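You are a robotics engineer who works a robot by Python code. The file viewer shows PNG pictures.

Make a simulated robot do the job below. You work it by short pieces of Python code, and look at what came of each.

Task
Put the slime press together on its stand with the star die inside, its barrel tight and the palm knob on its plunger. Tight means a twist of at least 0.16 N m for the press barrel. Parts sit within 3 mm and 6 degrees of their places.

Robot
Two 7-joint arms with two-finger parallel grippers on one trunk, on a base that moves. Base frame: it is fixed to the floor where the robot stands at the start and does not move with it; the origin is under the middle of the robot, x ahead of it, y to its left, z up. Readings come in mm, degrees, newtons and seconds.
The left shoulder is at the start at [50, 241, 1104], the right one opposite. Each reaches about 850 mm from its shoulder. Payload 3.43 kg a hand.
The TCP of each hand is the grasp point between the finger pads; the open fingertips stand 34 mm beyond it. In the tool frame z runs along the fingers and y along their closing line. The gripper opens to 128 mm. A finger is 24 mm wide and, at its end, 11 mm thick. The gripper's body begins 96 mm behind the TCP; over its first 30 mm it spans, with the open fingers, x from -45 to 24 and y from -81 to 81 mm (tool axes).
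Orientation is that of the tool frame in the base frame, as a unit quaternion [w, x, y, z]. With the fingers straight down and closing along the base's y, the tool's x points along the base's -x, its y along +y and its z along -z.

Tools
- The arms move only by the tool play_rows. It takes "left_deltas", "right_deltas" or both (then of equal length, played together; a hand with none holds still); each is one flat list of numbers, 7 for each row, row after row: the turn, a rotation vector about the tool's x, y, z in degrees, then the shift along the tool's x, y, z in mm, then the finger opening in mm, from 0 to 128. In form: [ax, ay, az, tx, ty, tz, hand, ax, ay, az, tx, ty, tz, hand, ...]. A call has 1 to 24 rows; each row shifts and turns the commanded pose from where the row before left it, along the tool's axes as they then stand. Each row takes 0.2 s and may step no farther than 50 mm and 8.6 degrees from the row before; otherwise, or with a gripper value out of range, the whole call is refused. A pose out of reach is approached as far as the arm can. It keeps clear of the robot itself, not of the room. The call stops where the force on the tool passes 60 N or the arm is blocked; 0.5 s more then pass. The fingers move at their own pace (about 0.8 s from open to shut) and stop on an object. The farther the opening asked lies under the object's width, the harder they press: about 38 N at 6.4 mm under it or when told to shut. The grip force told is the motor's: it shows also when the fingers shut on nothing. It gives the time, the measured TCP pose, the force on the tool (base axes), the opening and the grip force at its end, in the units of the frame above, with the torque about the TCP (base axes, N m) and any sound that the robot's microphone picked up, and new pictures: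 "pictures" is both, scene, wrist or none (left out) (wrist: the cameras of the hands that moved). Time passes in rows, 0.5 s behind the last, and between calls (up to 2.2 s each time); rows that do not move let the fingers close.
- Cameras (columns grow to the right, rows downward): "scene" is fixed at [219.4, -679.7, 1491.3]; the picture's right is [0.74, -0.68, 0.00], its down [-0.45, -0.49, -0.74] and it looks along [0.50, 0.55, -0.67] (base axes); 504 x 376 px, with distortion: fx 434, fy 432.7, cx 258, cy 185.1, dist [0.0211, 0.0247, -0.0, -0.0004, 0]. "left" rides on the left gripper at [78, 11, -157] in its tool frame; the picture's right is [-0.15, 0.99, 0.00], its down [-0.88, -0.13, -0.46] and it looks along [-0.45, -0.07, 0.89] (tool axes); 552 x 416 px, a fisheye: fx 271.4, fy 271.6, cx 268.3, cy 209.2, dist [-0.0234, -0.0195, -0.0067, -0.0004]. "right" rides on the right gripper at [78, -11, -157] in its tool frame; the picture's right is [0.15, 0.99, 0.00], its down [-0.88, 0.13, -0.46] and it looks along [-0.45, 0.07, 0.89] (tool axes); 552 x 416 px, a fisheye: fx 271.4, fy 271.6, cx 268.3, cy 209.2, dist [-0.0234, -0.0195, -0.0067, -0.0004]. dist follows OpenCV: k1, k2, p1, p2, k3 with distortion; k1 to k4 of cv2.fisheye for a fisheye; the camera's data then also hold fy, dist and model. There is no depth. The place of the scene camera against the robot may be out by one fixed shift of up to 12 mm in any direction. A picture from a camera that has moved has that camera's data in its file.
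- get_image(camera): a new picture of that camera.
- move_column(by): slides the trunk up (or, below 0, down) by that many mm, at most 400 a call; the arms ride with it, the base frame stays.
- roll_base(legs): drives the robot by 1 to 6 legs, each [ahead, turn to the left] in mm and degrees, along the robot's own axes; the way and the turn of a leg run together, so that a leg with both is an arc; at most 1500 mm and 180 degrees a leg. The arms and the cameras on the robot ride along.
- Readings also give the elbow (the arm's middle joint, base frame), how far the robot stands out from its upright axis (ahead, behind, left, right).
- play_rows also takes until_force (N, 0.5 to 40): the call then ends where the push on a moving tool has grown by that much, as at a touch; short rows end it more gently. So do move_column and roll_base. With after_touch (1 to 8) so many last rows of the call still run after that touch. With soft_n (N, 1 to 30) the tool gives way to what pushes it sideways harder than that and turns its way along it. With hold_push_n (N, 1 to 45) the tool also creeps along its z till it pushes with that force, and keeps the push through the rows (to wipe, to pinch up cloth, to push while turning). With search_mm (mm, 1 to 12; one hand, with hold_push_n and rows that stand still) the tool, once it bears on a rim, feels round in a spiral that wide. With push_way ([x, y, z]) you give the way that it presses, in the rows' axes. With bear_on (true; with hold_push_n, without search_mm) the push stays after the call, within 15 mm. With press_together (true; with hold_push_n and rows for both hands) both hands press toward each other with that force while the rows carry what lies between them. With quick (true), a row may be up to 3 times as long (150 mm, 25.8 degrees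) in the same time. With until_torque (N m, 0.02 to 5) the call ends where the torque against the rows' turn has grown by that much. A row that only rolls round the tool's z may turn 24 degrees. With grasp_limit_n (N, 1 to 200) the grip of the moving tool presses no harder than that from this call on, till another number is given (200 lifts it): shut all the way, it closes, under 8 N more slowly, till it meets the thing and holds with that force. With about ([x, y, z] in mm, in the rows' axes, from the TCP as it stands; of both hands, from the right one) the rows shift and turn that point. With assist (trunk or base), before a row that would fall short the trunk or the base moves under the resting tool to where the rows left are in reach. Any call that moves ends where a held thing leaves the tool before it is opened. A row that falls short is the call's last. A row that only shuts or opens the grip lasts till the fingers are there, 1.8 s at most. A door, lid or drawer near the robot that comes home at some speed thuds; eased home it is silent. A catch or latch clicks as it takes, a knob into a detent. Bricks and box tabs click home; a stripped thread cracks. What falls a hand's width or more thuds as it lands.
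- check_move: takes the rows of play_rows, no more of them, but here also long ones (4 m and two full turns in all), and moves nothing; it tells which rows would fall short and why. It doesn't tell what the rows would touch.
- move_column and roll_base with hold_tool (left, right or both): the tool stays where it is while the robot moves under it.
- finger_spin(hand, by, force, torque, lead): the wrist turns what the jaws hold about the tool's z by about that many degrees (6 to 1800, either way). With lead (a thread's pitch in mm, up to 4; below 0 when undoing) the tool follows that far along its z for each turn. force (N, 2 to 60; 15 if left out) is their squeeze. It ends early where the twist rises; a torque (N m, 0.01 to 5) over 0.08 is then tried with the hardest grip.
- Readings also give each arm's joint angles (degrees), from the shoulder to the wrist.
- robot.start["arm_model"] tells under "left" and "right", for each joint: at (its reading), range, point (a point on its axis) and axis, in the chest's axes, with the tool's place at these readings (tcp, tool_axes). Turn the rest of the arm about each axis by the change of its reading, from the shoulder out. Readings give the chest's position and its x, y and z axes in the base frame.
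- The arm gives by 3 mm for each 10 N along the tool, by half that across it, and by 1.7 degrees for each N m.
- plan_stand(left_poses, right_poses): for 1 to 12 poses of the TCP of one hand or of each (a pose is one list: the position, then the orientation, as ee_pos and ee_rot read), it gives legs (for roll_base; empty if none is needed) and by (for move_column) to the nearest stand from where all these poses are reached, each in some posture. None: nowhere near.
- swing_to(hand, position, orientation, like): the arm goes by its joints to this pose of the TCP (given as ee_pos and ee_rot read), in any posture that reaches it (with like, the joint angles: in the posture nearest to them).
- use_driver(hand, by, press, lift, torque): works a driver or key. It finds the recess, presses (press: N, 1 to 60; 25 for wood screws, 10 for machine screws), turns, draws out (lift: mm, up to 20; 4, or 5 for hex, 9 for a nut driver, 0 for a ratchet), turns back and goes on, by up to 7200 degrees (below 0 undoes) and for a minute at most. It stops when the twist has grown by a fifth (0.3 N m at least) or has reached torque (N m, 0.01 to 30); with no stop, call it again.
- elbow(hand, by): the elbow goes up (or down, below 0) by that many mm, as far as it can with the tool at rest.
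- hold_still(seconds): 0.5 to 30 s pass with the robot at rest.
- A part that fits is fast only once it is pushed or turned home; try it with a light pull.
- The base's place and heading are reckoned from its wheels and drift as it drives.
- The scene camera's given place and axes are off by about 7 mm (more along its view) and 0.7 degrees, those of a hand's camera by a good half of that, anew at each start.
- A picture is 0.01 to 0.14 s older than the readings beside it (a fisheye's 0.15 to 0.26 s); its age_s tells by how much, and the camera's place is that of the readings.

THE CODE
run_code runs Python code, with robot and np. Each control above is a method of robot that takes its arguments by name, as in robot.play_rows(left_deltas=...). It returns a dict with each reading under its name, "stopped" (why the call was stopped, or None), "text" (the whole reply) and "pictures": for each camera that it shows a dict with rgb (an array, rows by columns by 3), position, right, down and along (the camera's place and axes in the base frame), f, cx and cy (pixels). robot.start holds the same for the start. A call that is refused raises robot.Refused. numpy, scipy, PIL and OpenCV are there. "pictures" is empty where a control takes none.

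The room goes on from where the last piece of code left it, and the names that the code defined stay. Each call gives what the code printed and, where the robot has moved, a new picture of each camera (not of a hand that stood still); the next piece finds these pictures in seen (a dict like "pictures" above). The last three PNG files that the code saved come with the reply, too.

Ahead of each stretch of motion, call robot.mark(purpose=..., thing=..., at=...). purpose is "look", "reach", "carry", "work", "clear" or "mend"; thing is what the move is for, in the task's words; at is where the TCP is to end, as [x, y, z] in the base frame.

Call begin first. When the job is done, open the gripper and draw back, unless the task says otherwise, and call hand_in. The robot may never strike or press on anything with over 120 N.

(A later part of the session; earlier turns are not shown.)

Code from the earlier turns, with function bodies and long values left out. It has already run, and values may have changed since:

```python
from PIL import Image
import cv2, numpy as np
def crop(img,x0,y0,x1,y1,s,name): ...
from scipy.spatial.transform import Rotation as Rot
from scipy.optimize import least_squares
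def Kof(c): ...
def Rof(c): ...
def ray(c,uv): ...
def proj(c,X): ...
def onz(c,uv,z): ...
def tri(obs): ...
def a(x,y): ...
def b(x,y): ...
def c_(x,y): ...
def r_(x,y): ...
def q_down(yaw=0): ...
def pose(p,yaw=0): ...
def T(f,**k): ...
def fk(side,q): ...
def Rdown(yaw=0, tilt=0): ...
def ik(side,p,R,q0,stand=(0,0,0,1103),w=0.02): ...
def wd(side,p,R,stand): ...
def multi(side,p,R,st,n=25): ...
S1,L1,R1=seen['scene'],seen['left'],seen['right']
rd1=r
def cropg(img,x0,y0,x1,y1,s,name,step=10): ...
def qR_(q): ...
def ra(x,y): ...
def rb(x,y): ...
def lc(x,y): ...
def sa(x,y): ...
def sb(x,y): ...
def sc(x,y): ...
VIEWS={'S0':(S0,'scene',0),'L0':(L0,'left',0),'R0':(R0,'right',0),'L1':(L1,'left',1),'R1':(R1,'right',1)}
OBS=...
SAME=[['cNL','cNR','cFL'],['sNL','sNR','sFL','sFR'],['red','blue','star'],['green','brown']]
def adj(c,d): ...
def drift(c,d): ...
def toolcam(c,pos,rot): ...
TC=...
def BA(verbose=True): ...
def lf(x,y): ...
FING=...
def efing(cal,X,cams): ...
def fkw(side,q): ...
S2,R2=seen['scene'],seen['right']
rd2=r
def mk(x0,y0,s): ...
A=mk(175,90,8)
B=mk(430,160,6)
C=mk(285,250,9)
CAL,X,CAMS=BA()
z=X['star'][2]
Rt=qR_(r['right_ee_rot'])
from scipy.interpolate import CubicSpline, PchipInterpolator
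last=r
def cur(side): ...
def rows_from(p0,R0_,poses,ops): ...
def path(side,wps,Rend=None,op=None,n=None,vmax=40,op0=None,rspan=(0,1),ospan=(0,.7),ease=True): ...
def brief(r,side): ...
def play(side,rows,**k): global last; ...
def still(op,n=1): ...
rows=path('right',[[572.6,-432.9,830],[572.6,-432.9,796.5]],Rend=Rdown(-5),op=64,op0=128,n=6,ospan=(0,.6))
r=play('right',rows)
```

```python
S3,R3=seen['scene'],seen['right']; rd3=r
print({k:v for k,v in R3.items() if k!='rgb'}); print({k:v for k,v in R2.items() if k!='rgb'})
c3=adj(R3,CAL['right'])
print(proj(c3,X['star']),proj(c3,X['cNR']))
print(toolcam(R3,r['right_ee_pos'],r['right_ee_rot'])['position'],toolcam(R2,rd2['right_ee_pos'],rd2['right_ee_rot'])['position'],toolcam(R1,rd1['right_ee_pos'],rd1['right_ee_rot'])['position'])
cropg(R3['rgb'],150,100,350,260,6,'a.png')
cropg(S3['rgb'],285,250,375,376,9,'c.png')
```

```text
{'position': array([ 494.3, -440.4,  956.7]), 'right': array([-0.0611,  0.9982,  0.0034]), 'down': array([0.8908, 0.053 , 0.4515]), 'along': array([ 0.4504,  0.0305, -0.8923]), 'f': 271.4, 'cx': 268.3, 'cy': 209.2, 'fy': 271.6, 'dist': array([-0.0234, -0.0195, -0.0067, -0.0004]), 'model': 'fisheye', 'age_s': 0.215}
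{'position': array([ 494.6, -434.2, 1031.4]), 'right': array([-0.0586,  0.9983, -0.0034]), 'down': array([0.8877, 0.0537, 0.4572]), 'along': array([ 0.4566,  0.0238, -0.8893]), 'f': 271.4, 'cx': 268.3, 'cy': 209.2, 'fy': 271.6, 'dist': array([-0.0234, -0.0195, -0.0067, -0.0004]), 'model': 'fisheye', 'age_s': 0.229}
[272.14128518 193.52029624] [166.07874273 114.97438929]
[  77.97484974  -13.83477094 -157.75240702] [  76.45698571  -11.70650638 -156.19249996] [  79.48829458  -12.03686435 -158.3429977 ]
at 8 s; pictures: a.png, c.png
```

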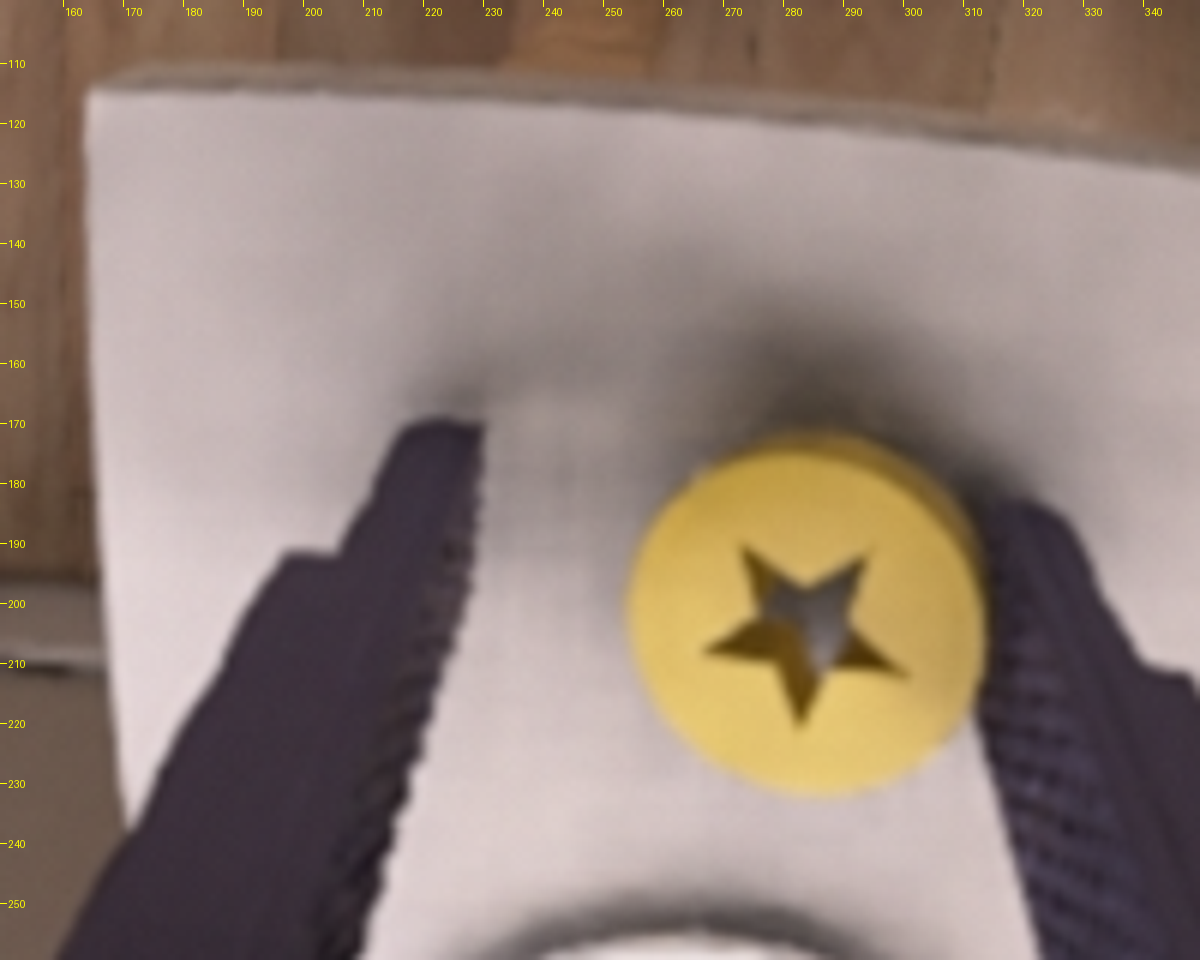

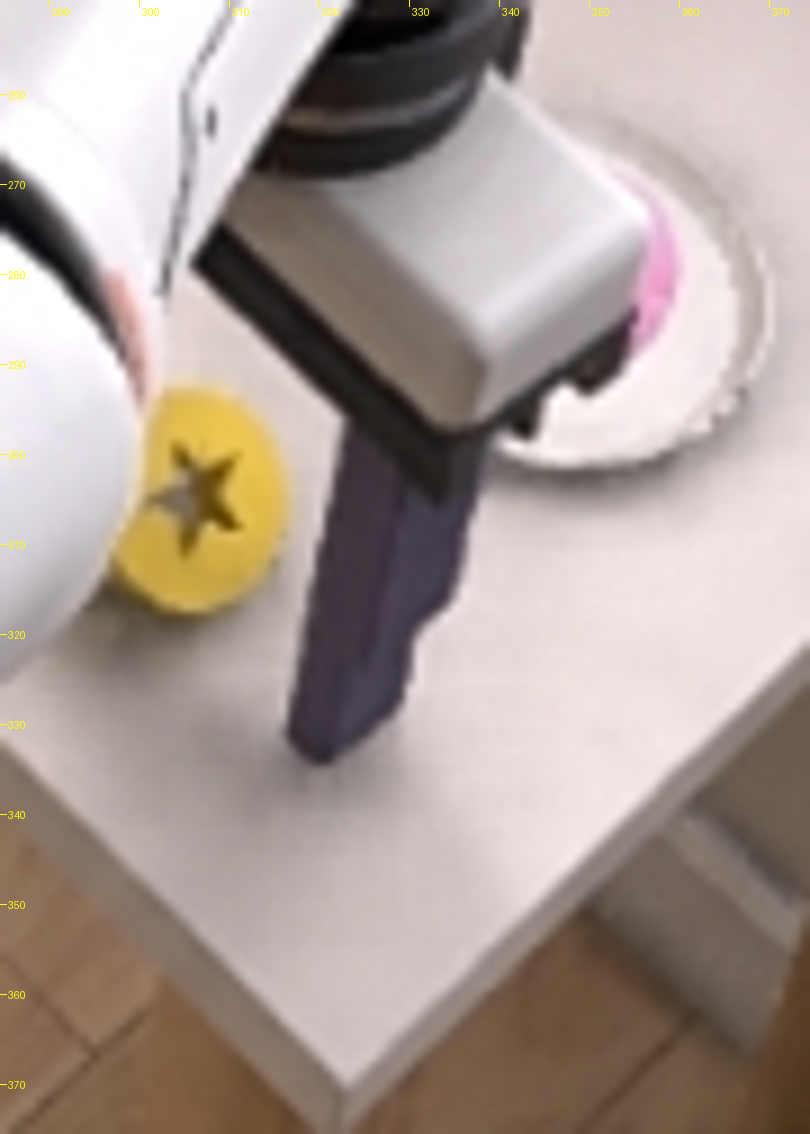

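```python
print(np.array(rows).reshape(-1,7).round(1))
print(r['text'])
g=robot.get_image(camera='right'); R3b=g['pictures']['right']; print(g['text'])
g=robot.get_image(camera='scene'); S3b=g['pictures']['scene']
cropg(R3b['rgb'],150,100,350,260,6,'a.png')
cropg(S3b['rgb'],285,250,375,376,9,'c.png')
print({k:v for k,v in R3b.items() if k!='rgb'})
```

```text
[[-0.000e+00  0.000e+00 -0.000e+00 -1.000e-01 -9.000e-01  8.700e+00
   1.162e+02]
 [-0.000e+00  0.000e+00 -0.000e+00 -2.000e-01 -1.500e+00  1.630e+01
   9.420e+01]
 [-0.000e+00  0.000e+00 -0.000e+00 -1.000e-01 -8.000e-01  1.630e+01
   7.210e+01]
 [-0.000e+00  0.000e+00 -0.000e+00  0.000e+00 -0.000e+00  1.640e+01
   6.400e+01]
 [-0.000e+00  0.000e+00 -0.000e+00  0.000e+00  0.000e+00  1.480e+01
   6.400e+01]
 [-0.000e+00  0.000e+00 -0.000e+00  0.000e+00  0.000e+00  6.500e+00
   6.400e+01]]
time: 8.3
left_ee_pos: [796.4, 185.1, 1043.6]
left_ee_rot: [0.0, -0.059, 0.998, 0.001]
left_wrist_force: [-0.8, 0.1, 1.0]
left_wrist_torque: [-0.04, -0.02, 0.01]
left_opening: 128.0
left_finger_force: 0.1
left_joint angles: [96.5, 18.9, -68.3, 74.0, 89.6, -114.6, 56.3]
left_elbow: [604.0, 380.9, 1154.5]
right_ee_pos: [572.6, -432.5, 798.7]
right_ee_rot: [-0.002, 0.044, 0.999, 0.003]
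right_wrist_force: [0.6, 0.5, -0.6]
right_wrist_torque: [-0.01, 0.0, 0.03]
right_opening: 64.5
right_finger_force: 0.0
right_joint angles: [79.7, 114.3, -100.5, 127.5, -98.6, 71.8, -154.1]
right_elbow: [302.8, -517.5, 1131.5]
right joints allow a turn about the tool's z of: [320.0, -10.0]
trunk travel left (down, up): [-280.0, 121.0]
robot x, y, heading: [294.4, 15.5, 6.8]
stands out: [562.0, 280.0, 397.0, 588.0]
chest position: [298.1, 17.0, 1113.8]
chest axes: [[0.993, 0.1181, 0.0002], [-0.1181, 0.993, -0.0003], [-0.0002, 0.0003, 1.0]]
taken
{'position': array([ 494.3, -440.2,  956.9]), 'right': array([-0.0611,  0.9982,  0.0025]), 'down': array([0.8908, 0.0534, 0.4512]), 'along': array([ 0.4503,  0.0298, -0.8924]), 'f': 271.4, 'cx': 268.3, 'cy': 209.2, 'fy': 271.6, 'dist': array([-0.0234, -0.0195, -0.0067, -0.0004]), 'model': 'fisheye', 'age_s': 0.214}
at 9 s; pictures: a.png, c.png
```

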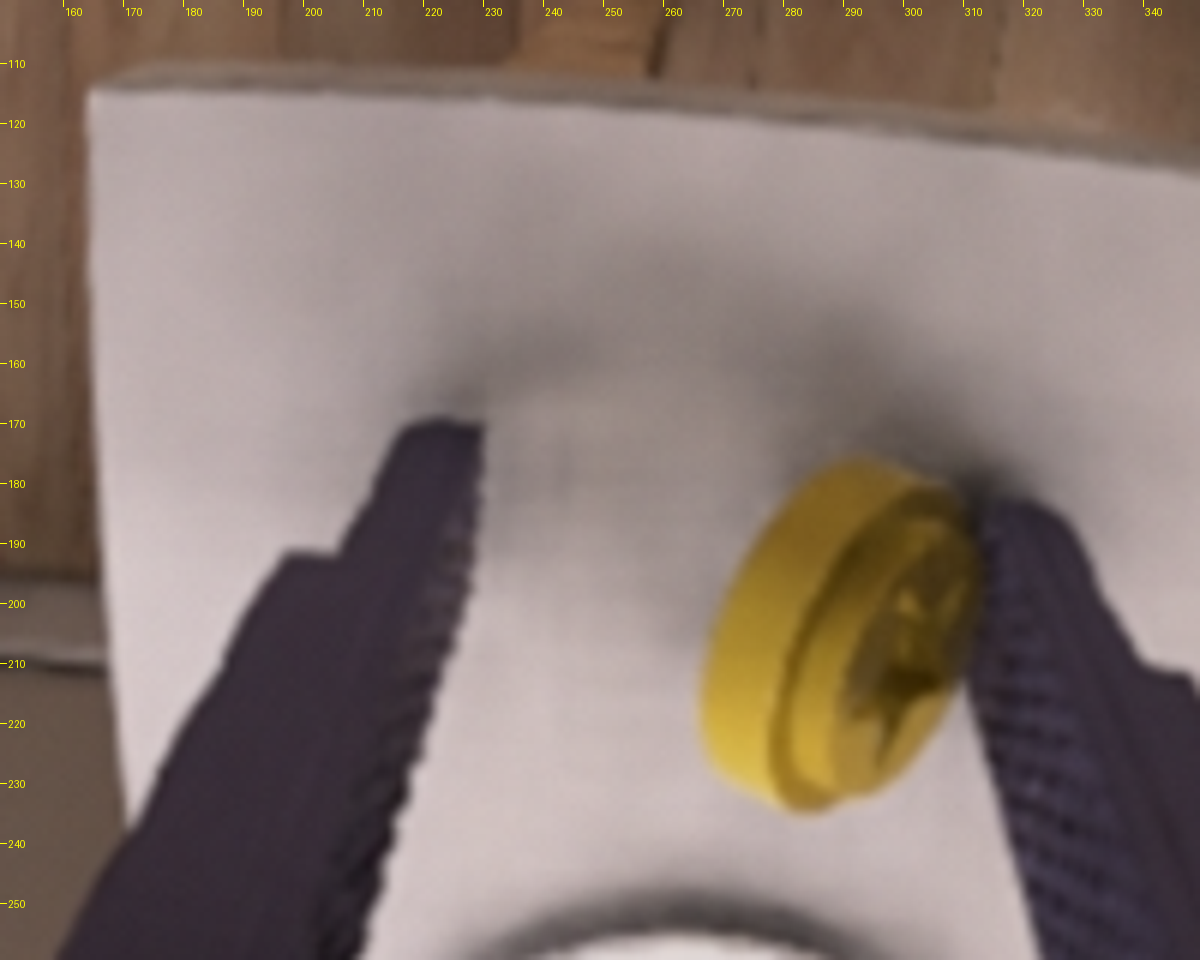

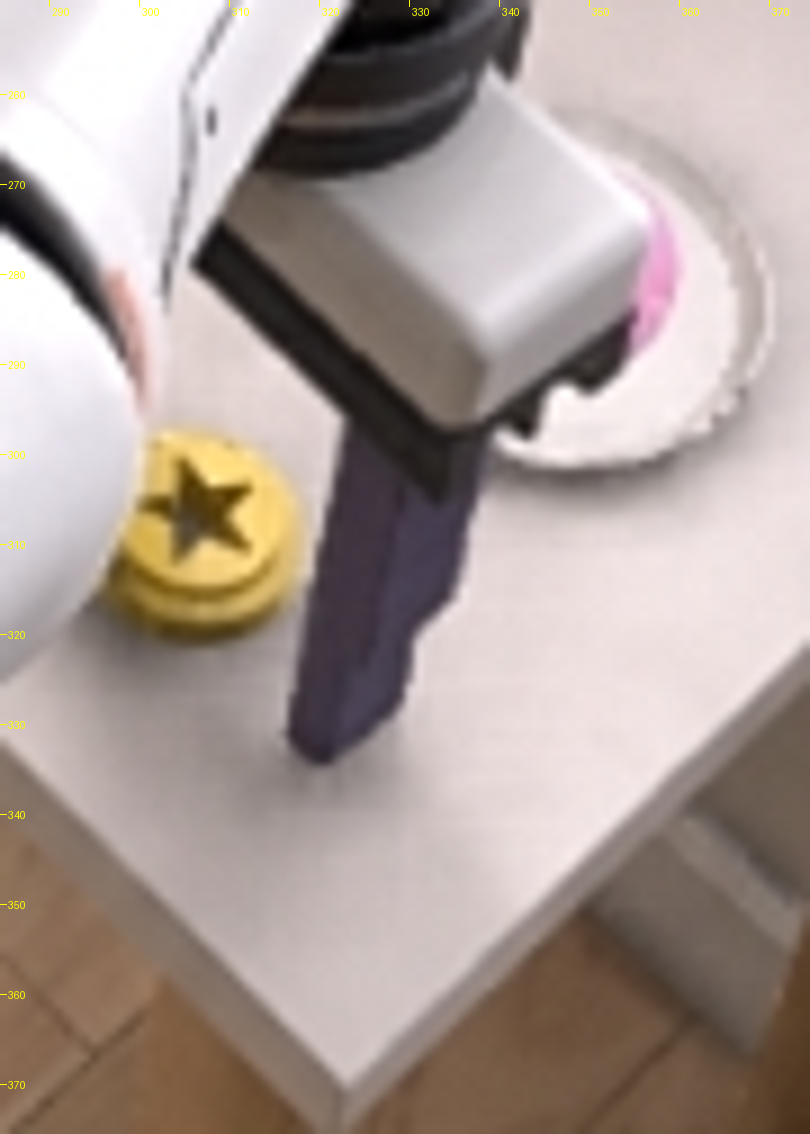

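```python
r=robot.hold_still(seconds=0.5); last=r; brief(r,'right')
g=robot.get_image(camera='right'); R3c=g['pictures']['right']
g=robot.get_image(camera='scene'); S3c=g['pictures']['scene']
cropg(R3c['rgb'],150,100,350,260,6,'a.png')
cropg(S3c['rgb'],285,250,375,376,9,'c.png')
print({k:v for k,v in R3c.items() if k!='rgb'})
```

```text
t 9.3 stopped None right pos [572.7, -432.5, 798.9] rot [-0.002, 0.044, 0.999, 0.003] F [-0.4, -0.5, -0.3] T [-0.02, -0.02, -0.02] open 64.5 grip 0.0 q [79.7, 114.3, -100.4, 127.6, -98.7, 71.9, -154.0]
{'position': array([ 494.3, -440.2,  956.9]), 'right': array([-0.061 ,  0.9982,  0.0026]), 'down': array([0.8908, 0.0533, 0.4513]), 'along': array([ 0.4504,  0.0299, -0.8923]), 'f': 271.4, 'cx': 268.3, 'cy': 209.2, 'fy': 271.6, 'dist': array([-0.0234, -0.0195, -0.0067, -0.0004]), 'model': 'fisheye', 'age_s': 0.224}
at 9 s; pictures: scene, a.png, c.png
```

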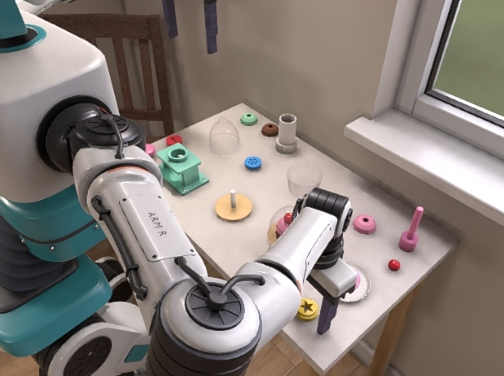

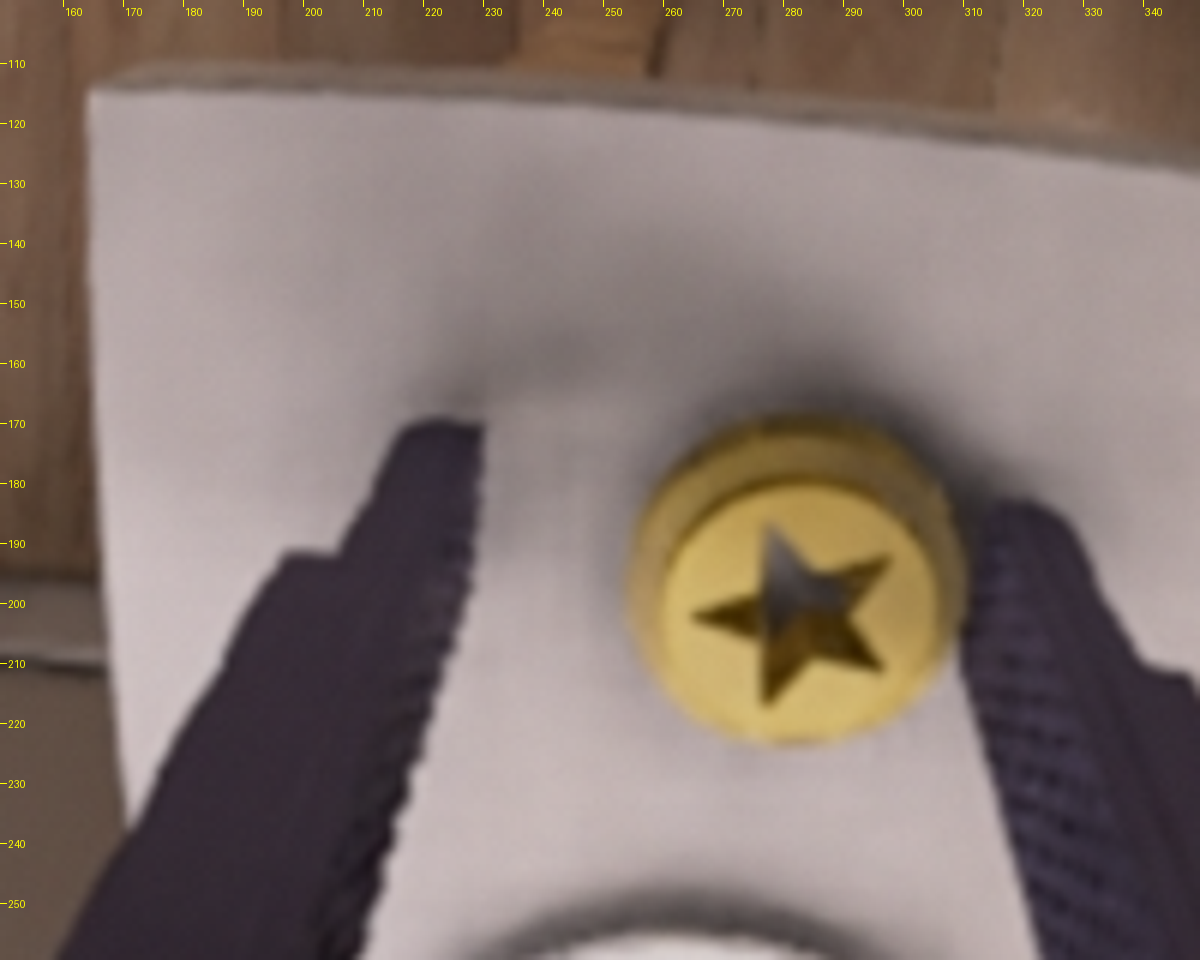

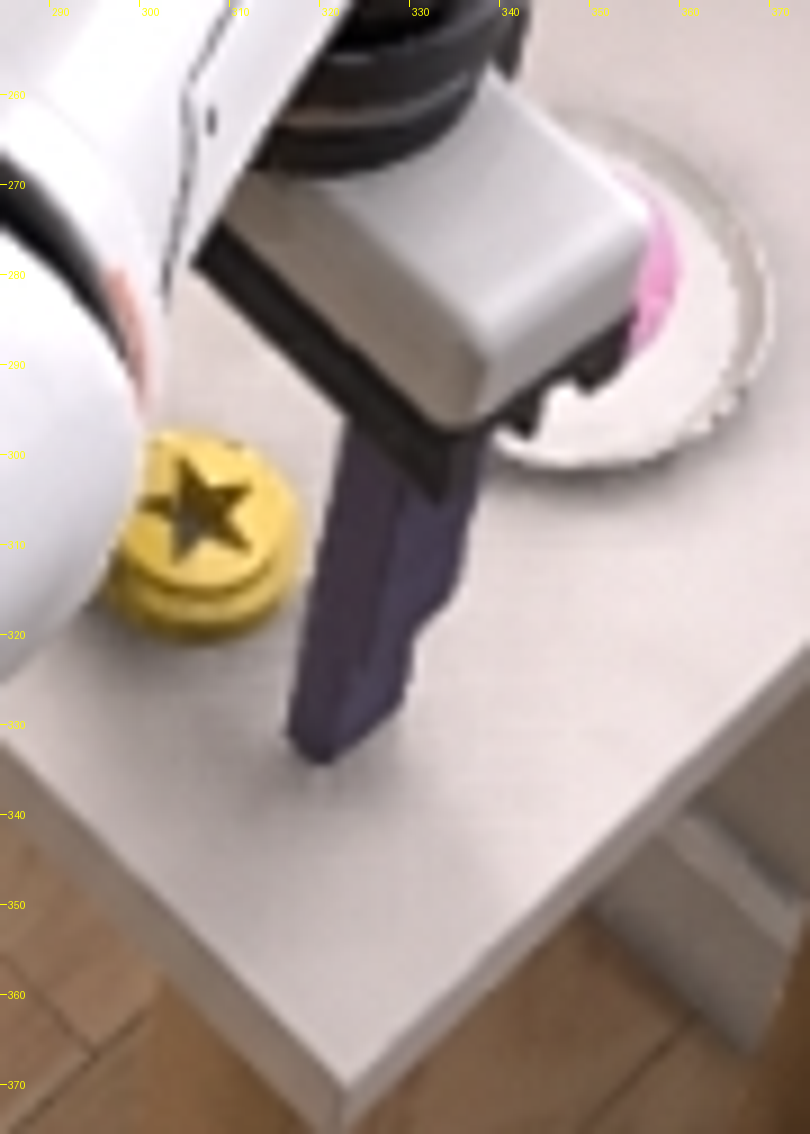

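```python
def edge_pts(img,c,cen,rad,normal=(0,0,1),angs=None,w=2.5,chan=None,sign=0,n=72):
    """radial edge search around projected circle"""
    from scipy.ndimage import map_coordinates
    nrm=np.array(normal,float);nrm/=np.linalg.norm(nrm); e1=np.cross(nrm,[0,1,0.]) if abs(nrm[1])<.9 else np.cross(nrm,[1,0,0.]);e1/=np.linalg.norm(e1);e2=np.cross(nrm,e1)
    an=np.radians(np.arange(0,360,360/n) if angs is None else angs)
    D=np.cos(an)[:,None]*e1+np.sin(an)[:,None]*e2
    u0=proj(c,cen+rad*D);u1=proj(c,cen+(rad+1)*D); nn=u1-u0; nn/=np.linalg.norm(nn,axis=1,keepdims=True)
    s=np.arange(-w,w+.01,.125); I=img.astype(float); out=[];st_=[]
    for u,m in zip(u0,nn):
        pp=u+s[:,None]*m
        pr=np.stack([map_coordinates(I[...,k],[pp[:,1],pp[:,0]],order=3,prefilter=False) for k in range(3)],1)
        g=np.gradient(pr,axis=0)
        g=np.linalg.norm(g,axis=1) if chan is None else (g@np.array(chan,float))*(sign if sign else 1)
        i=np.argmax(g); out.append(pp[i]); st_.append(g[i] if 0<i<len(s)-1 else 0)
    return np.array(out),np.array(st_)
def fit_circ(c,uv,z):
    d=ray(c,uv); Pn=c['position']+d*((z-c['position'][2])/d[:,2])[:,None]
    f=lambda x:np.hypot(Pn[:,0]-x[0],Pn[:,1]-x[1])-x[2]
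    s=least_squares(f,[*Pn[:,:2].mean(0),20],loss='soft_l1',f_scale=.3); return s.x,np.std(s.fun)
def draw(img,c,circs,box,s,name,pts=None):
    from PIL import ImageDraw
    x0,y0,x1,y1=box; im=Image.fromarray(img[y0:y1,x0:x1]).resize(((x1-x0)*s,(y1-y0)*s),Image.BICUBIC); d=ImageDraw.Draw(im)
    an=np.radians(np.arange(0,360,6))
    for cen,rad in circs:
        for u in proj(c,np.array(cen)+rad*np.c_[np.cos(an),np.sin(an),0*an]):
            X_,Y_=(u+.5-[x0,y0])*s; d.ellipse([X_-1,Y_-1,X_+1,Y_+1],fill=(0,255,255))
    if pts is not None:
        for u in pts:
            X_,Y_=(np.array(u)+.5-[x0,y0])*s; d.ellipse([X_-2,Y_-2,X_+2,Y_+2],fill=(255,0,0))
    im.save(name)
TCR=adj(TC['right'],CAL['right']); TCL=adj(TC['left'],CAL['left'])
def wcam(tc,rd,side):
    R=qR_(rd[side+'_ee_rot']); c=dict(tc); c['position']=np.array(rd[side+'_ee_pos'])+R@tc['position']
    for k in('right','down','along'): c[k]=R@tc[k]
    return c
A=mk(150,100,6)
for nm,c in (('given',adj(R3c,CAL['right'])),('viaee',wcam(TCR,last,'right'))):
    print(nm,'corner',onz(c,A(88,92),753.7).round(1),X['cNR'].round(1))
    print(' spigot',fit_circ(c,np.array([A(661,610),A(938,610),A(800,482),A(797,737),A(700,520),A(900,523)]),770.2))
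    for z in (760,762,764): print(' flange',z,fit_circ(c,np.array([A(627,590),A(968,590),A(800,436),A(797,746),A(675,697),A(915,700)]),z))
    print(' bottom edge',onz(c,A(803,412),753.7))
print('tool frame fingers',onz(TCR,A(485,422),34),onz(TCR,A(988,500),34),onz(TCR,A(958,652),34))
# star-side diameter from R2
c=CAMS['R2']; uv,s_=edge_pts(R2['rgb'],c,X['star'],22,chan=[.5,.5,-1],sign=-1); print(fit_circ(c,uv,770.2))
c=adj(R3c,CAL['right'])
cen=fit_circ(c,np.array([A(661,610),A(938,610),A(800,482),A(797,737),A(700,520),A(900,523)]),770.2)[0]
draw(R3c['rgb'],c,[([cen[0],cen[1],770.2],cen[2]),([cen[0],cen[1],762.5],22),([cen[0],cen[1],753.7],22)],(235,155,330,240),11,'a.png')
```

```text
given corner [ 516.6 -520.6  753.7] [ 516.8 -518.9  753.8]
 spigot (array([ 578.94105266, -424.37411994,   17.89178532]), np.float64(0.188307306559295))
 flange 760 (array([ 581.25682949, -423.67944799,   22.84249935]), np.float64(0.14180069836030834))
 flange 762 (array([ 580.33038988, -423.85434334,   22.61060146]), np.float64(0.14034793522429254))
 flange 764 (array([ 579.403954  , -424.02924412,   22.37870622]), np.float64(0.13889575473465923))
 bottom edge [ 557.3214844  -424.77835271  753.7       ]
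viaee corner [ 517.4 -518.5  753.7] [ 516.8 -518.9  753.8]
 spigot (array([ 579.74615216, -423.04214658,   17.85537284]), np.float64(0.1997656780121453))
 flange 760 (array([ 582.10153511, -422.2846026 ,   22.79707175]), np.float64(0.14902143784556654))
 flange 762 (array([ 581.16808993, -422.46615155,   22.56459131]), np.float64(0.14748214780314972))
 flange 764 (array([ 580.23464913, -422.64770717,   22.33211416]), np.float64(0.1459437032092176))
 bottom edge [ 558.22418464 -423.32274081  753.7       ]
tool frame fingers [ 11.84413599 -32.58281474  34.        ] [10.82606132 31.78787825 34.        ] [-11.12240519  32.53538852  34.        ]
(array([ 572.33802323, -432.80915417,   22.1546472 ]), np.float64(0.23541663946550748))
at 9 s; pictures: a.png
```

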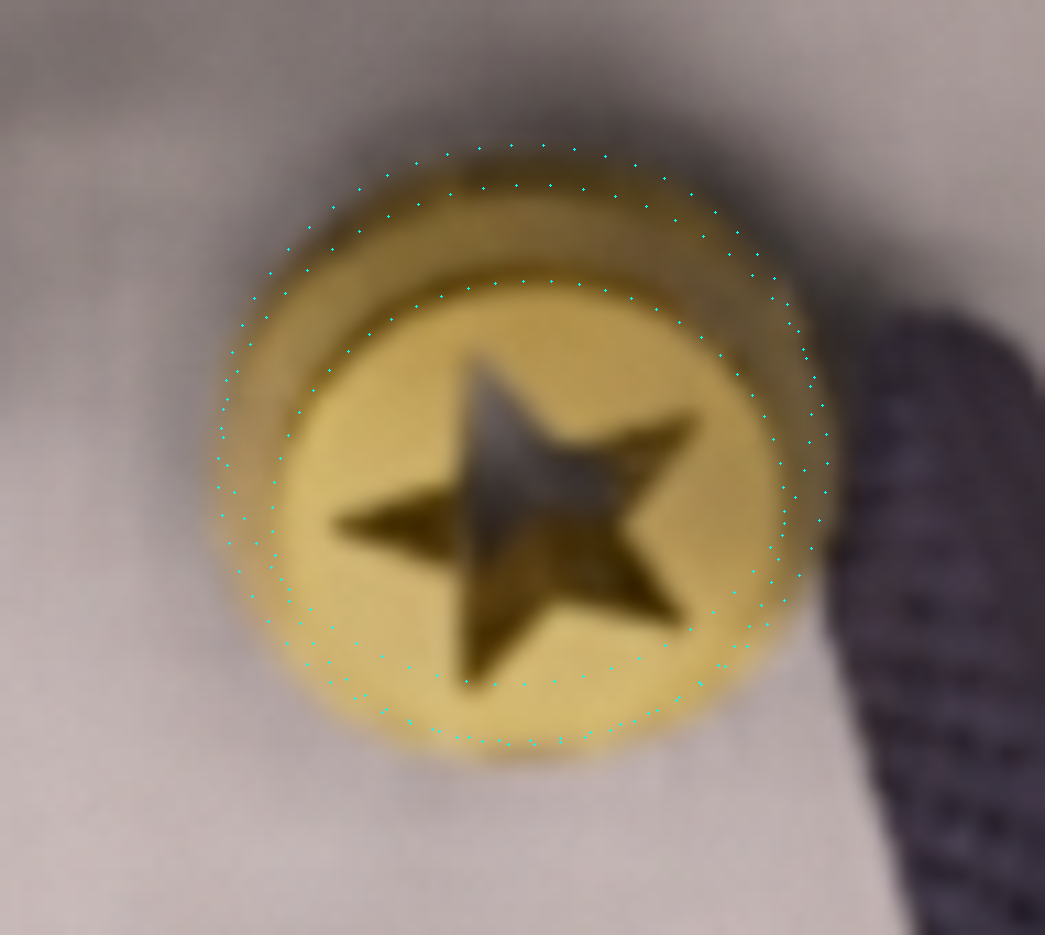

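```python
robot.mark(purpose='mend',thing='star die (flipped over): grip its flange',at=[579.8,-422.8,790.3])
rows=path('right',[[577,-425.5,797],[579.8,-422.8,790.3]],Rend=Rdown(-5),op=64,n=5)
r=play('right',rows+still(64,1))
```

```text
t 10.6 stopped None right pos [578.6, -426.1, 794.3] rot [0.0, 0.043, 0.999, -0.001] F [-6.9, -8.0, 20.1] T [0.3, 0.06, 0.07] open 63.3 grip 0.1 q [79.2, 112.3, -100.8, 127.8, -99.7, 71.2, -151.6]
    ["right joints allow a turn about the tool's z of: [320.0, -20.0]"]
at 11 s; pictures: scene, right
```

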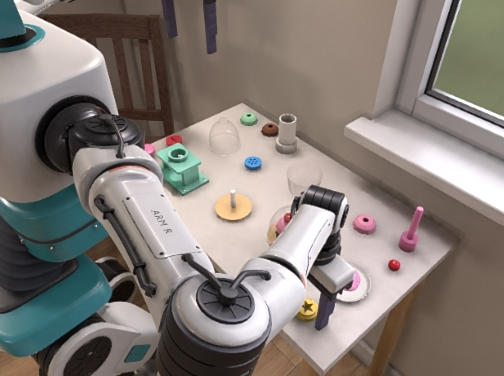

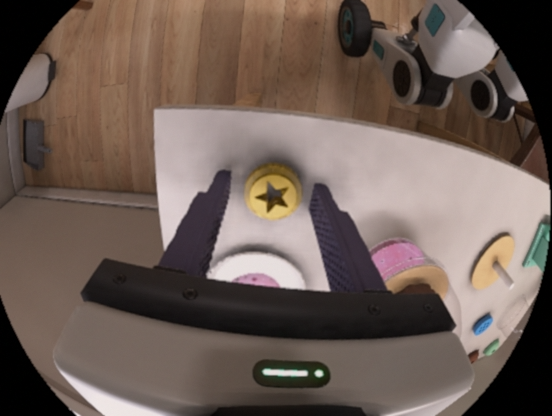

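```python
R4=seen['right']; rd4=last
r=play('right',[0,0,0,0,0,-3.5,64, 0,0,0,0,0,-3.5,64.]+still(64,2))
g=robot.get_image(camera='right'); R5=g['pictures']['right']; rd5=last
for c in (R3c,R4,R5): print(c['position'],c['right'],c['along'])
cropg(R4['rgb'],140,95,340,255,6,'a.png')
cropg(R5['rgb'],140,95,340,255,6,'b.png')
```

```text
t 12.2 stopped None right pos [580.4, -424.6, 795.7] rot [0.002, 0.044, 0.999, -0.002] F [-0.8, 0.2, -0.3] T [-0.04, 0.01, 0.02] open 64.5 grip 0.0 q [79.0, 112.3, -100.4, 128.4, -100.0, 71.3, -150.9]
    ["right joints allow a turn about the tool's z of: [320.0, -20.0]"]
[ 494.3 -440.2  956.9] [-0.061   0.9982  0.0026] [ 0.4504  0.0299 -0.8923]
[ 498.8 -430.6  952. ] [-0.0621  0.9981 -0.0012] [ 0.4546  0.0272 -0.8903]
[ 500.3 -429.4  952.1] [-0.0593  0.9982 -0.0029] [ 0.4569  0.0246 -0.8891]
at 12 s; pictures: scene, a.png, b.png
```

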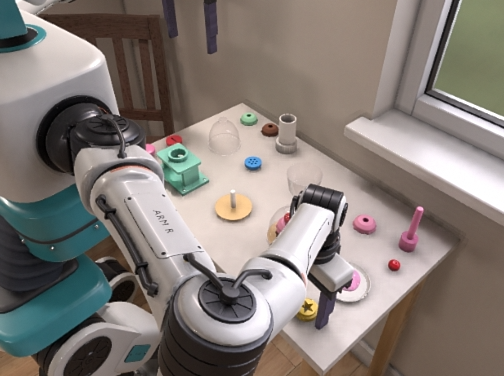

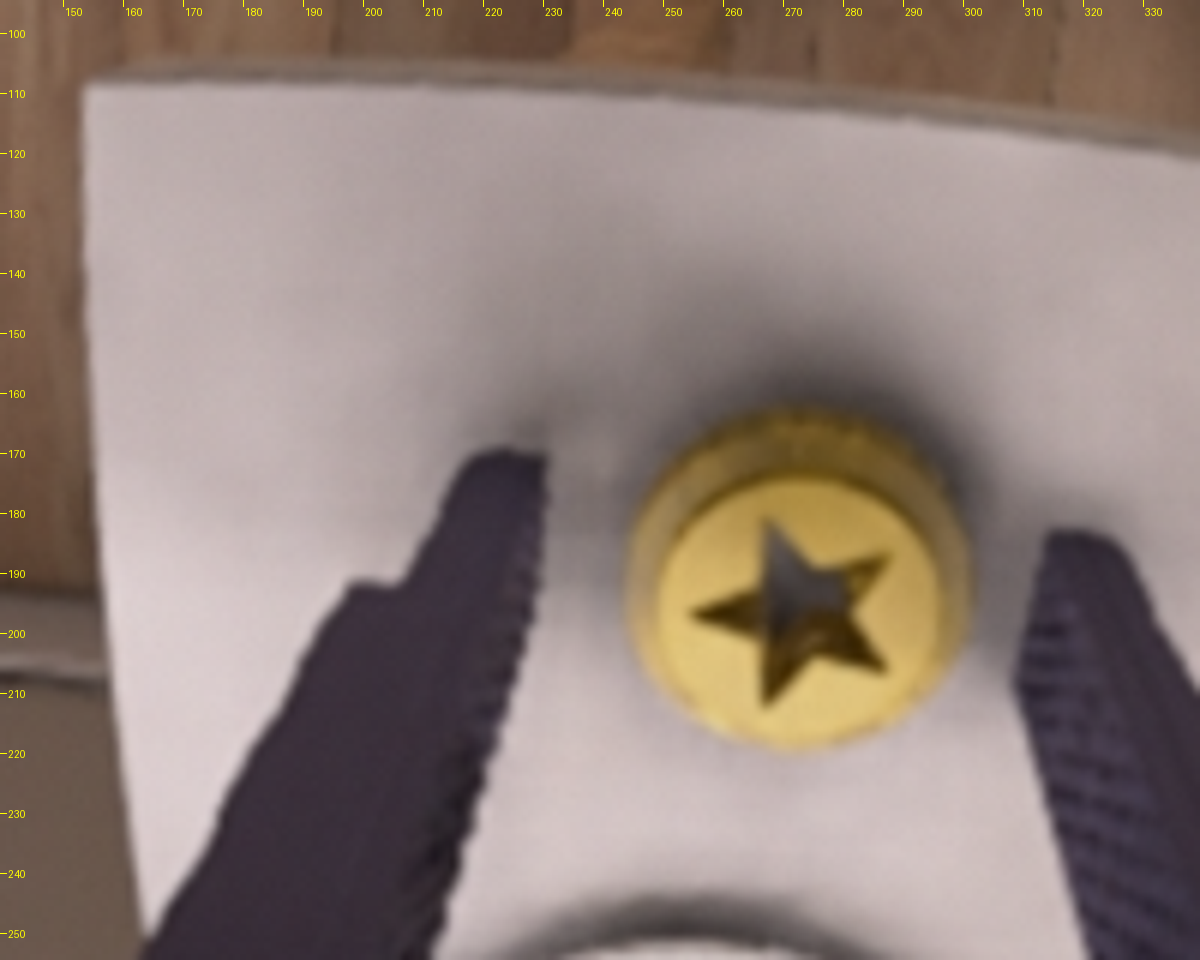

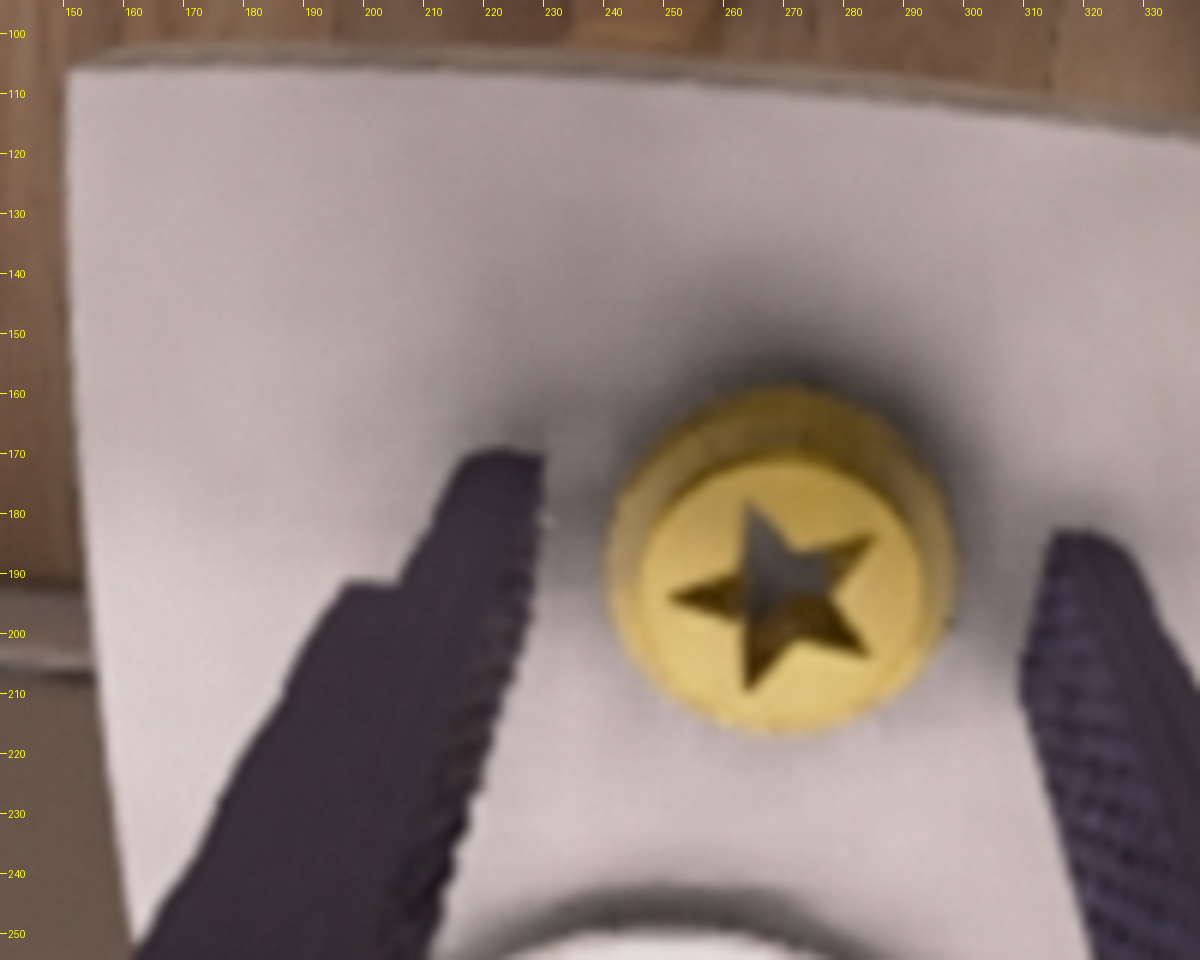

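```python
A=mk(150,100,6);B=mk(140,95,6)
VIEWS['R3']=(R3c,'right',1);VIEWS['R5']=(R5,'right',1)
OBS['cNR']['R3']=A(88,92);OBS['cNR']['R5']=B(68,69)
OBS['star2']={'R3':A(799,615),'R5':B(780,596)}; OBS['star2']['S0']=mk(285,250,9)(199,511)
SAME[2].append('star2')
ZT=760.3
def efing(cal,X,cams,dz=0):
    out=[]
    for s in FING:
        c=adj(TC[s],cal[s]); Pf=np.array([p for p,_ in FING[s]],float); U=np.array([u for _,u in FING[s]])
        best=min((((proj(c,Pf+[0,0,z])-U)/0.8).ravel() for z in [dz]),key=lambda v:v@v); out.append(best)
    return np.concatenate(out)
for dz in (0,-2,-4):
    EXTRA=[lambda cal,X,cams:efing(cal,X,cams,dz),lambda cal,X,cams:np.array([(X['cNR'][2]-ZT)/0.5])]
    print('---- dz',dz); CAL_,X_,CAMS_=BA(verbose=(dz==0))
    print({k:v.round(2) for k,v in CAL_.items()},X_['neck'].round(1),X_['star2'].round(1),(efing(CAL_,X_,CAMS_,dz)*.8).round(1))
```

```text
---- dz 0
cost 45.62232513136176 251
scene [ 0.21 14.61  5.08 -0.26  0.36 -0.03] sd [2.84 2.83 2.02 0.17 0.18 0.15]
left [ 3.83  0.72  5.44  0.26 -0.41 -0.15] sd [0.73 0.75 0.95 0.18 0.15 0.11]
right [-0.31 -3.49 -4.15 -0.37 -0.09 -0.  ] sd [0.58 0.57 0.81 0.12 0.11 0.1 ]
drift [-3.62  0.73 -0.24]
cNL [537.2 219.1 759.3] [1.3 1.  0.8] {'R0': [0.4, 0.8]}
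cNR [ 515.3 -518.1  759.5] [0.6 0.7 0.7] {}
cFL [973.6 205.8 759.3] [1.7 1.2 0.8] {}
sNL [603.1 105.4 769.3] [1.1 0.8 1. ] {}
sNR [600.8  -8.5 769.2] [0.9 0.8 1. ] {}
sFL [663.4 103.9 769.2] [1.1 0.8 1. ] {}
sFR [659.5 -10.3 769.2] [1.  0.8 1. ] {}
red [696.3 170.8 773.8] [1.1 0.9 1. ] {}
blue [791.1 -44.6 773.8] [1.  0.8 0.9] {}
star [ 571.2 -432.8  773.8] [0.7 0.6 1. ] {}
neck [631.6  48.4 830.8] [0.9 0.7 1. ] {}
knob [612.7 171.8 782.7] [1.1 0.8 1.3] {}
cherry [ 779.9 -476.8  769.2] [1.2 1.  1.5] {}
cherry2 [ 650.9 -302.1  864.1] [0.8 0.7 1.2] {}
peg [ 652.9 -128.6  814.2] [0.8 0.8 1.1] {}
green [921.1 115.7 779.7] [1.4 1.  1.3] {}
brown [928.   34.  779.7] [1.7 1.3 1.4] {}
btop [908.2 -48.6 853.6] [1.2 0.9 1.2] {}
ptop [ 849.2 -463.4  872.9] [1.4 1.  1.6] {}
proot [ 848.5 -464.   789.7] [1.5 1.1 1.8] {}
star2 [ 577.4 -424.3  773.8] [0.7 0.5 1. ] {}
{'scene': array([ 0.21, 14.61,  5.08, -0.26,  0.36, -0.03]), 'left': array([ 3.83,  0.72,  5.44,  0.26, -0.41, -0.15]), 'right': array([-0.31, -3.49, -4.15, -0.37, -0.09, -0.  ])} [631.6  48.4 830.8] [ 577.4 -424.3  773.8] [ 0.5  0.   0.3 -0.7 -1.  -0.4 -0.4 -0.5  1.8  0.5  0.4  1.6 -0.3  0.2
 -0.6 -1.3]
---- dz -2
{'scene': array([ 0.53, 13.3 ,  3.63, -0.28,  0.37, -0.04]), 'left': array([ 3.64,  1.48,  4.09,  0.23, -0.34, -0.14]), 'right': array([-0.32, -2.72, -5.22, -0.38, -0.1 , -0.01])} [631.9  48.6 831.8] [ 577.8 -424.4  774.6] [ 0.3 -0.   0.1 -0.6 -0.6 -0.3 -0.2 -0.3  1.5  0.5  0.2  1.7 -0.2  0.1
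 -0.5 -1.3]
---- dz -4
{'scene': array([ 0.84, 11.97,  2.11, -0.29,  0.39, -0.05]), 'left': array([ 3.44,  2.24,  2.74,  0.2 , -0.27, -0.14]), 'right': array([-0.32, -1.94, -6.29, -0.39, -0.11, -0.01])} [632.2  48.8 832.7] [ 578.3 -424.4  775.4] [ 0.1 -0.  -0.1 -0.6 -0.3 -0.2  0.1 -0.2  1.3  0.5 -0.1  1.8 -0.1  0.1
 -0.4 -1.3]
at 12 s; pictures: none, as the robot has not moved
```

```python
robot.mark(purpose='mend',thing='star die (flipped over): grip its flange',at=[579,-424.6,796.5])
r=play('right',[0,0,0,1.2,0,-0.8,64.]+still(0,1)+still(0,2),grasp_limit_n=20)
if 38<r['right_opening']<47:
    p,R=cur('right')
    robot.mark(purpose='mend',thing='star die: lift it to turn it over',at=[float(p[0]),float(p[1]),850])
    r=play('right',path('right',[p+[0,0,55]],op=0,n=5))
```

```text
t 14.3 stopped None right pos [578.2, -423.7, 794.2] rot [0.001, 0.044, 0.999, -0.002] F [0.2, -0.5, 0.2] T [0.0, -0.03, 0.04] open 42.5 grip 18.2 q [78.9, 112.6, -100.3, 128.7, -100.0, 71.3, -150.8]
    ["right joints allow a turn about the tool's z of: [320.0, -20.0]"]
t 15.7 stopped None right pos [577.9, -424.2, 850.5] rot [0.002, 0.044, 0.999, -0.002] F [0.6, -0.2, -0.1] T [0.0, -0.01, 0.02] open 42.5 grip 18.4 q [84.5, 115.6, -92.2, 130.8, -93.1, 82.9, -152.9]
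    ["right joints allow a turn about the tool's z of: [320.0, -20.0]"]
at 16 s; pictures: scene, right
```

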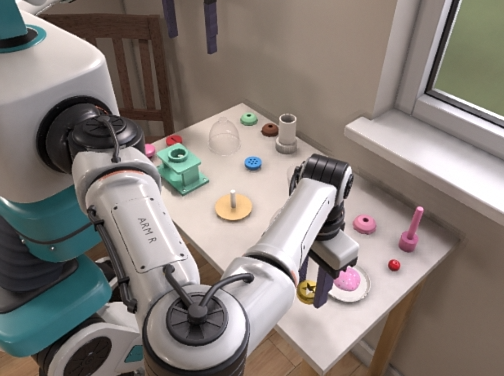

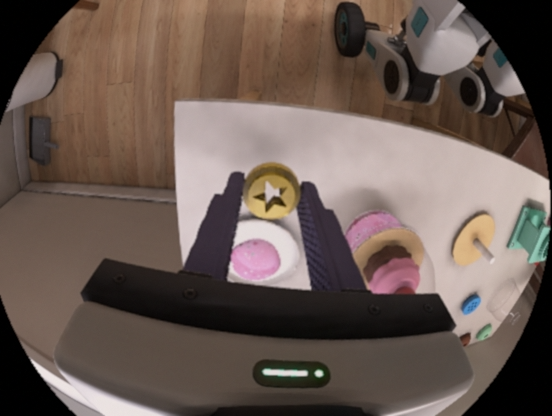

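```python
R6=seen['right']; rd6=last
EXTRA=[lambda cal,X,cams:efing(cal,X,cams,-1),lambda cal,X,cams:np.array([(X['cNR'][2]-759.3)/0.8])]
CAL,X,CAMS=BA(verbose=False)
TCR=adj(TC['right'],CAL['right']); TCL=adj(TC['left'],CAL['left'])
st=(298,16.8,6.8,1112)
def Rhor(zdir_yaw,roll):
    # fingers horizontal along heading zdir_yaw; roll 0: tool x (camera) up
    z=np.array([np.cos(np.radians(zdir_yaw)),np.sin(np.radians(zdir_yaw)),0]); x=np.array([0,0,1.]); y=np.cross(z,x)
    return np.stack([x,y,z],1)@Rot.from_euler('z',roll,degrees=True).as_matrix()
def simpath(side,wps,R1_,q,n=12,show=False):
    p0,R0_=cur(side); W=np.array([p0]+wps,float); d=np.r_[0,np.cumsum(np.linalg.norm(np.diff(W,axis=0),axis=1))]; sp=PchipInterpolator(d/d[-1],W)
    rv=Rot.from_matrix(R0_.T@R1_).as_rotvec(); emax=0; q=np.array(q); tr=0
    for s in np.linspace(0,1,n+1)[1:]:
        qn,e,el=ik(side,sp(s),R0_@Rot.from_rotvec(rv*s).as_matrix(),q,st,w=0.1); emax=max(emax,e); tr=tr+np.abs(qn-q); q=qn
        if show: print('    ',sp(s).round(0),q.round(0),round(e,1),el.round(0))
    return q.round(0),round(emax,1),el.round(0),round(np.degrees(np.linalg.norm(rv))),tr.round(0)
H=np.array([700,10,1020.])
for roll in (0,-45,-90):
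    R_=Rhor(90,roll); print('right',roll,R_[:,0].round(1),simpath('right',[[590,-400,930],[650,-230,1000],H+[0,-30,0]],R_,last['right_joint angles']))
for roll in (0,45,90):
    R_=Rhor(-90,roll); print('left',roll,R_[:,0].round(1),simpath('left',[H+[0,100,0]],R_,last['left_joint angles']))
print('chair top',tri([(CAMS['S0'],(158,17)),(CAMS['L1'],(546,160))]))
cropg(R6['rgb'],215,140,335,240,9,'a.png')
```

```text
right 0 [0. 0. 1.] (array([  69.,   72.,  -84.,  120.,   -0.,   35., -106.]), np.float64(0.1), array([ 518., -490., 1072.]), 117, array([26., 44., 23., 37., 93., 92., 62.]))
right -45 [-0.7  0.   0.7] (array([  70.,   72.,  -85.,  120.,    1.,   35., -151.]), np.float64(0.1), array([ 519., -490., 1073.]), 97, array([29., 44., 25., 24., 94., 81., 46.]))
right -90 [-1.  0.  0.] (array([  33.,   65.,  -42.,  120.,  -28.,   39., -171.]), np.float64(1.6), array([ 499., -479., 1000.]), 90, array([73., 53., 75., 18., 80., 67., 31.]))
left 0 [0. 0. 1.] (array([ 40.,  47., -41., 106., 141., -57., 108.]), np.float64(0.1), array([448., 495., 952.]), 116, array([56., 28., 27., 42., 51., 57., 52.]))
left 45 [-0.7 -0.   0.7] (array([ 35.,  42., -33., 106., 134., -61.,  68.]), np.float64(0.1), array([446., 477., 927.]), 96, array([61., 24., 35., 32., 44., 53., 22.]))
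left 90 [-1. -0.  0.] (array([ 32.,  38., -28., 106., 129., -65.,  26.]), np.float64(0.1), array([445., 463., 911.]), 90, array([64., 28., 41., 32., 39., 50., 34.]))
chair top (array([ 735.98517575,  254.25902465, 1114.15143785]), [array([-10.1, -18.7]), array([-98.3, -22.7])])
at 16 s; pictures: a.png
```

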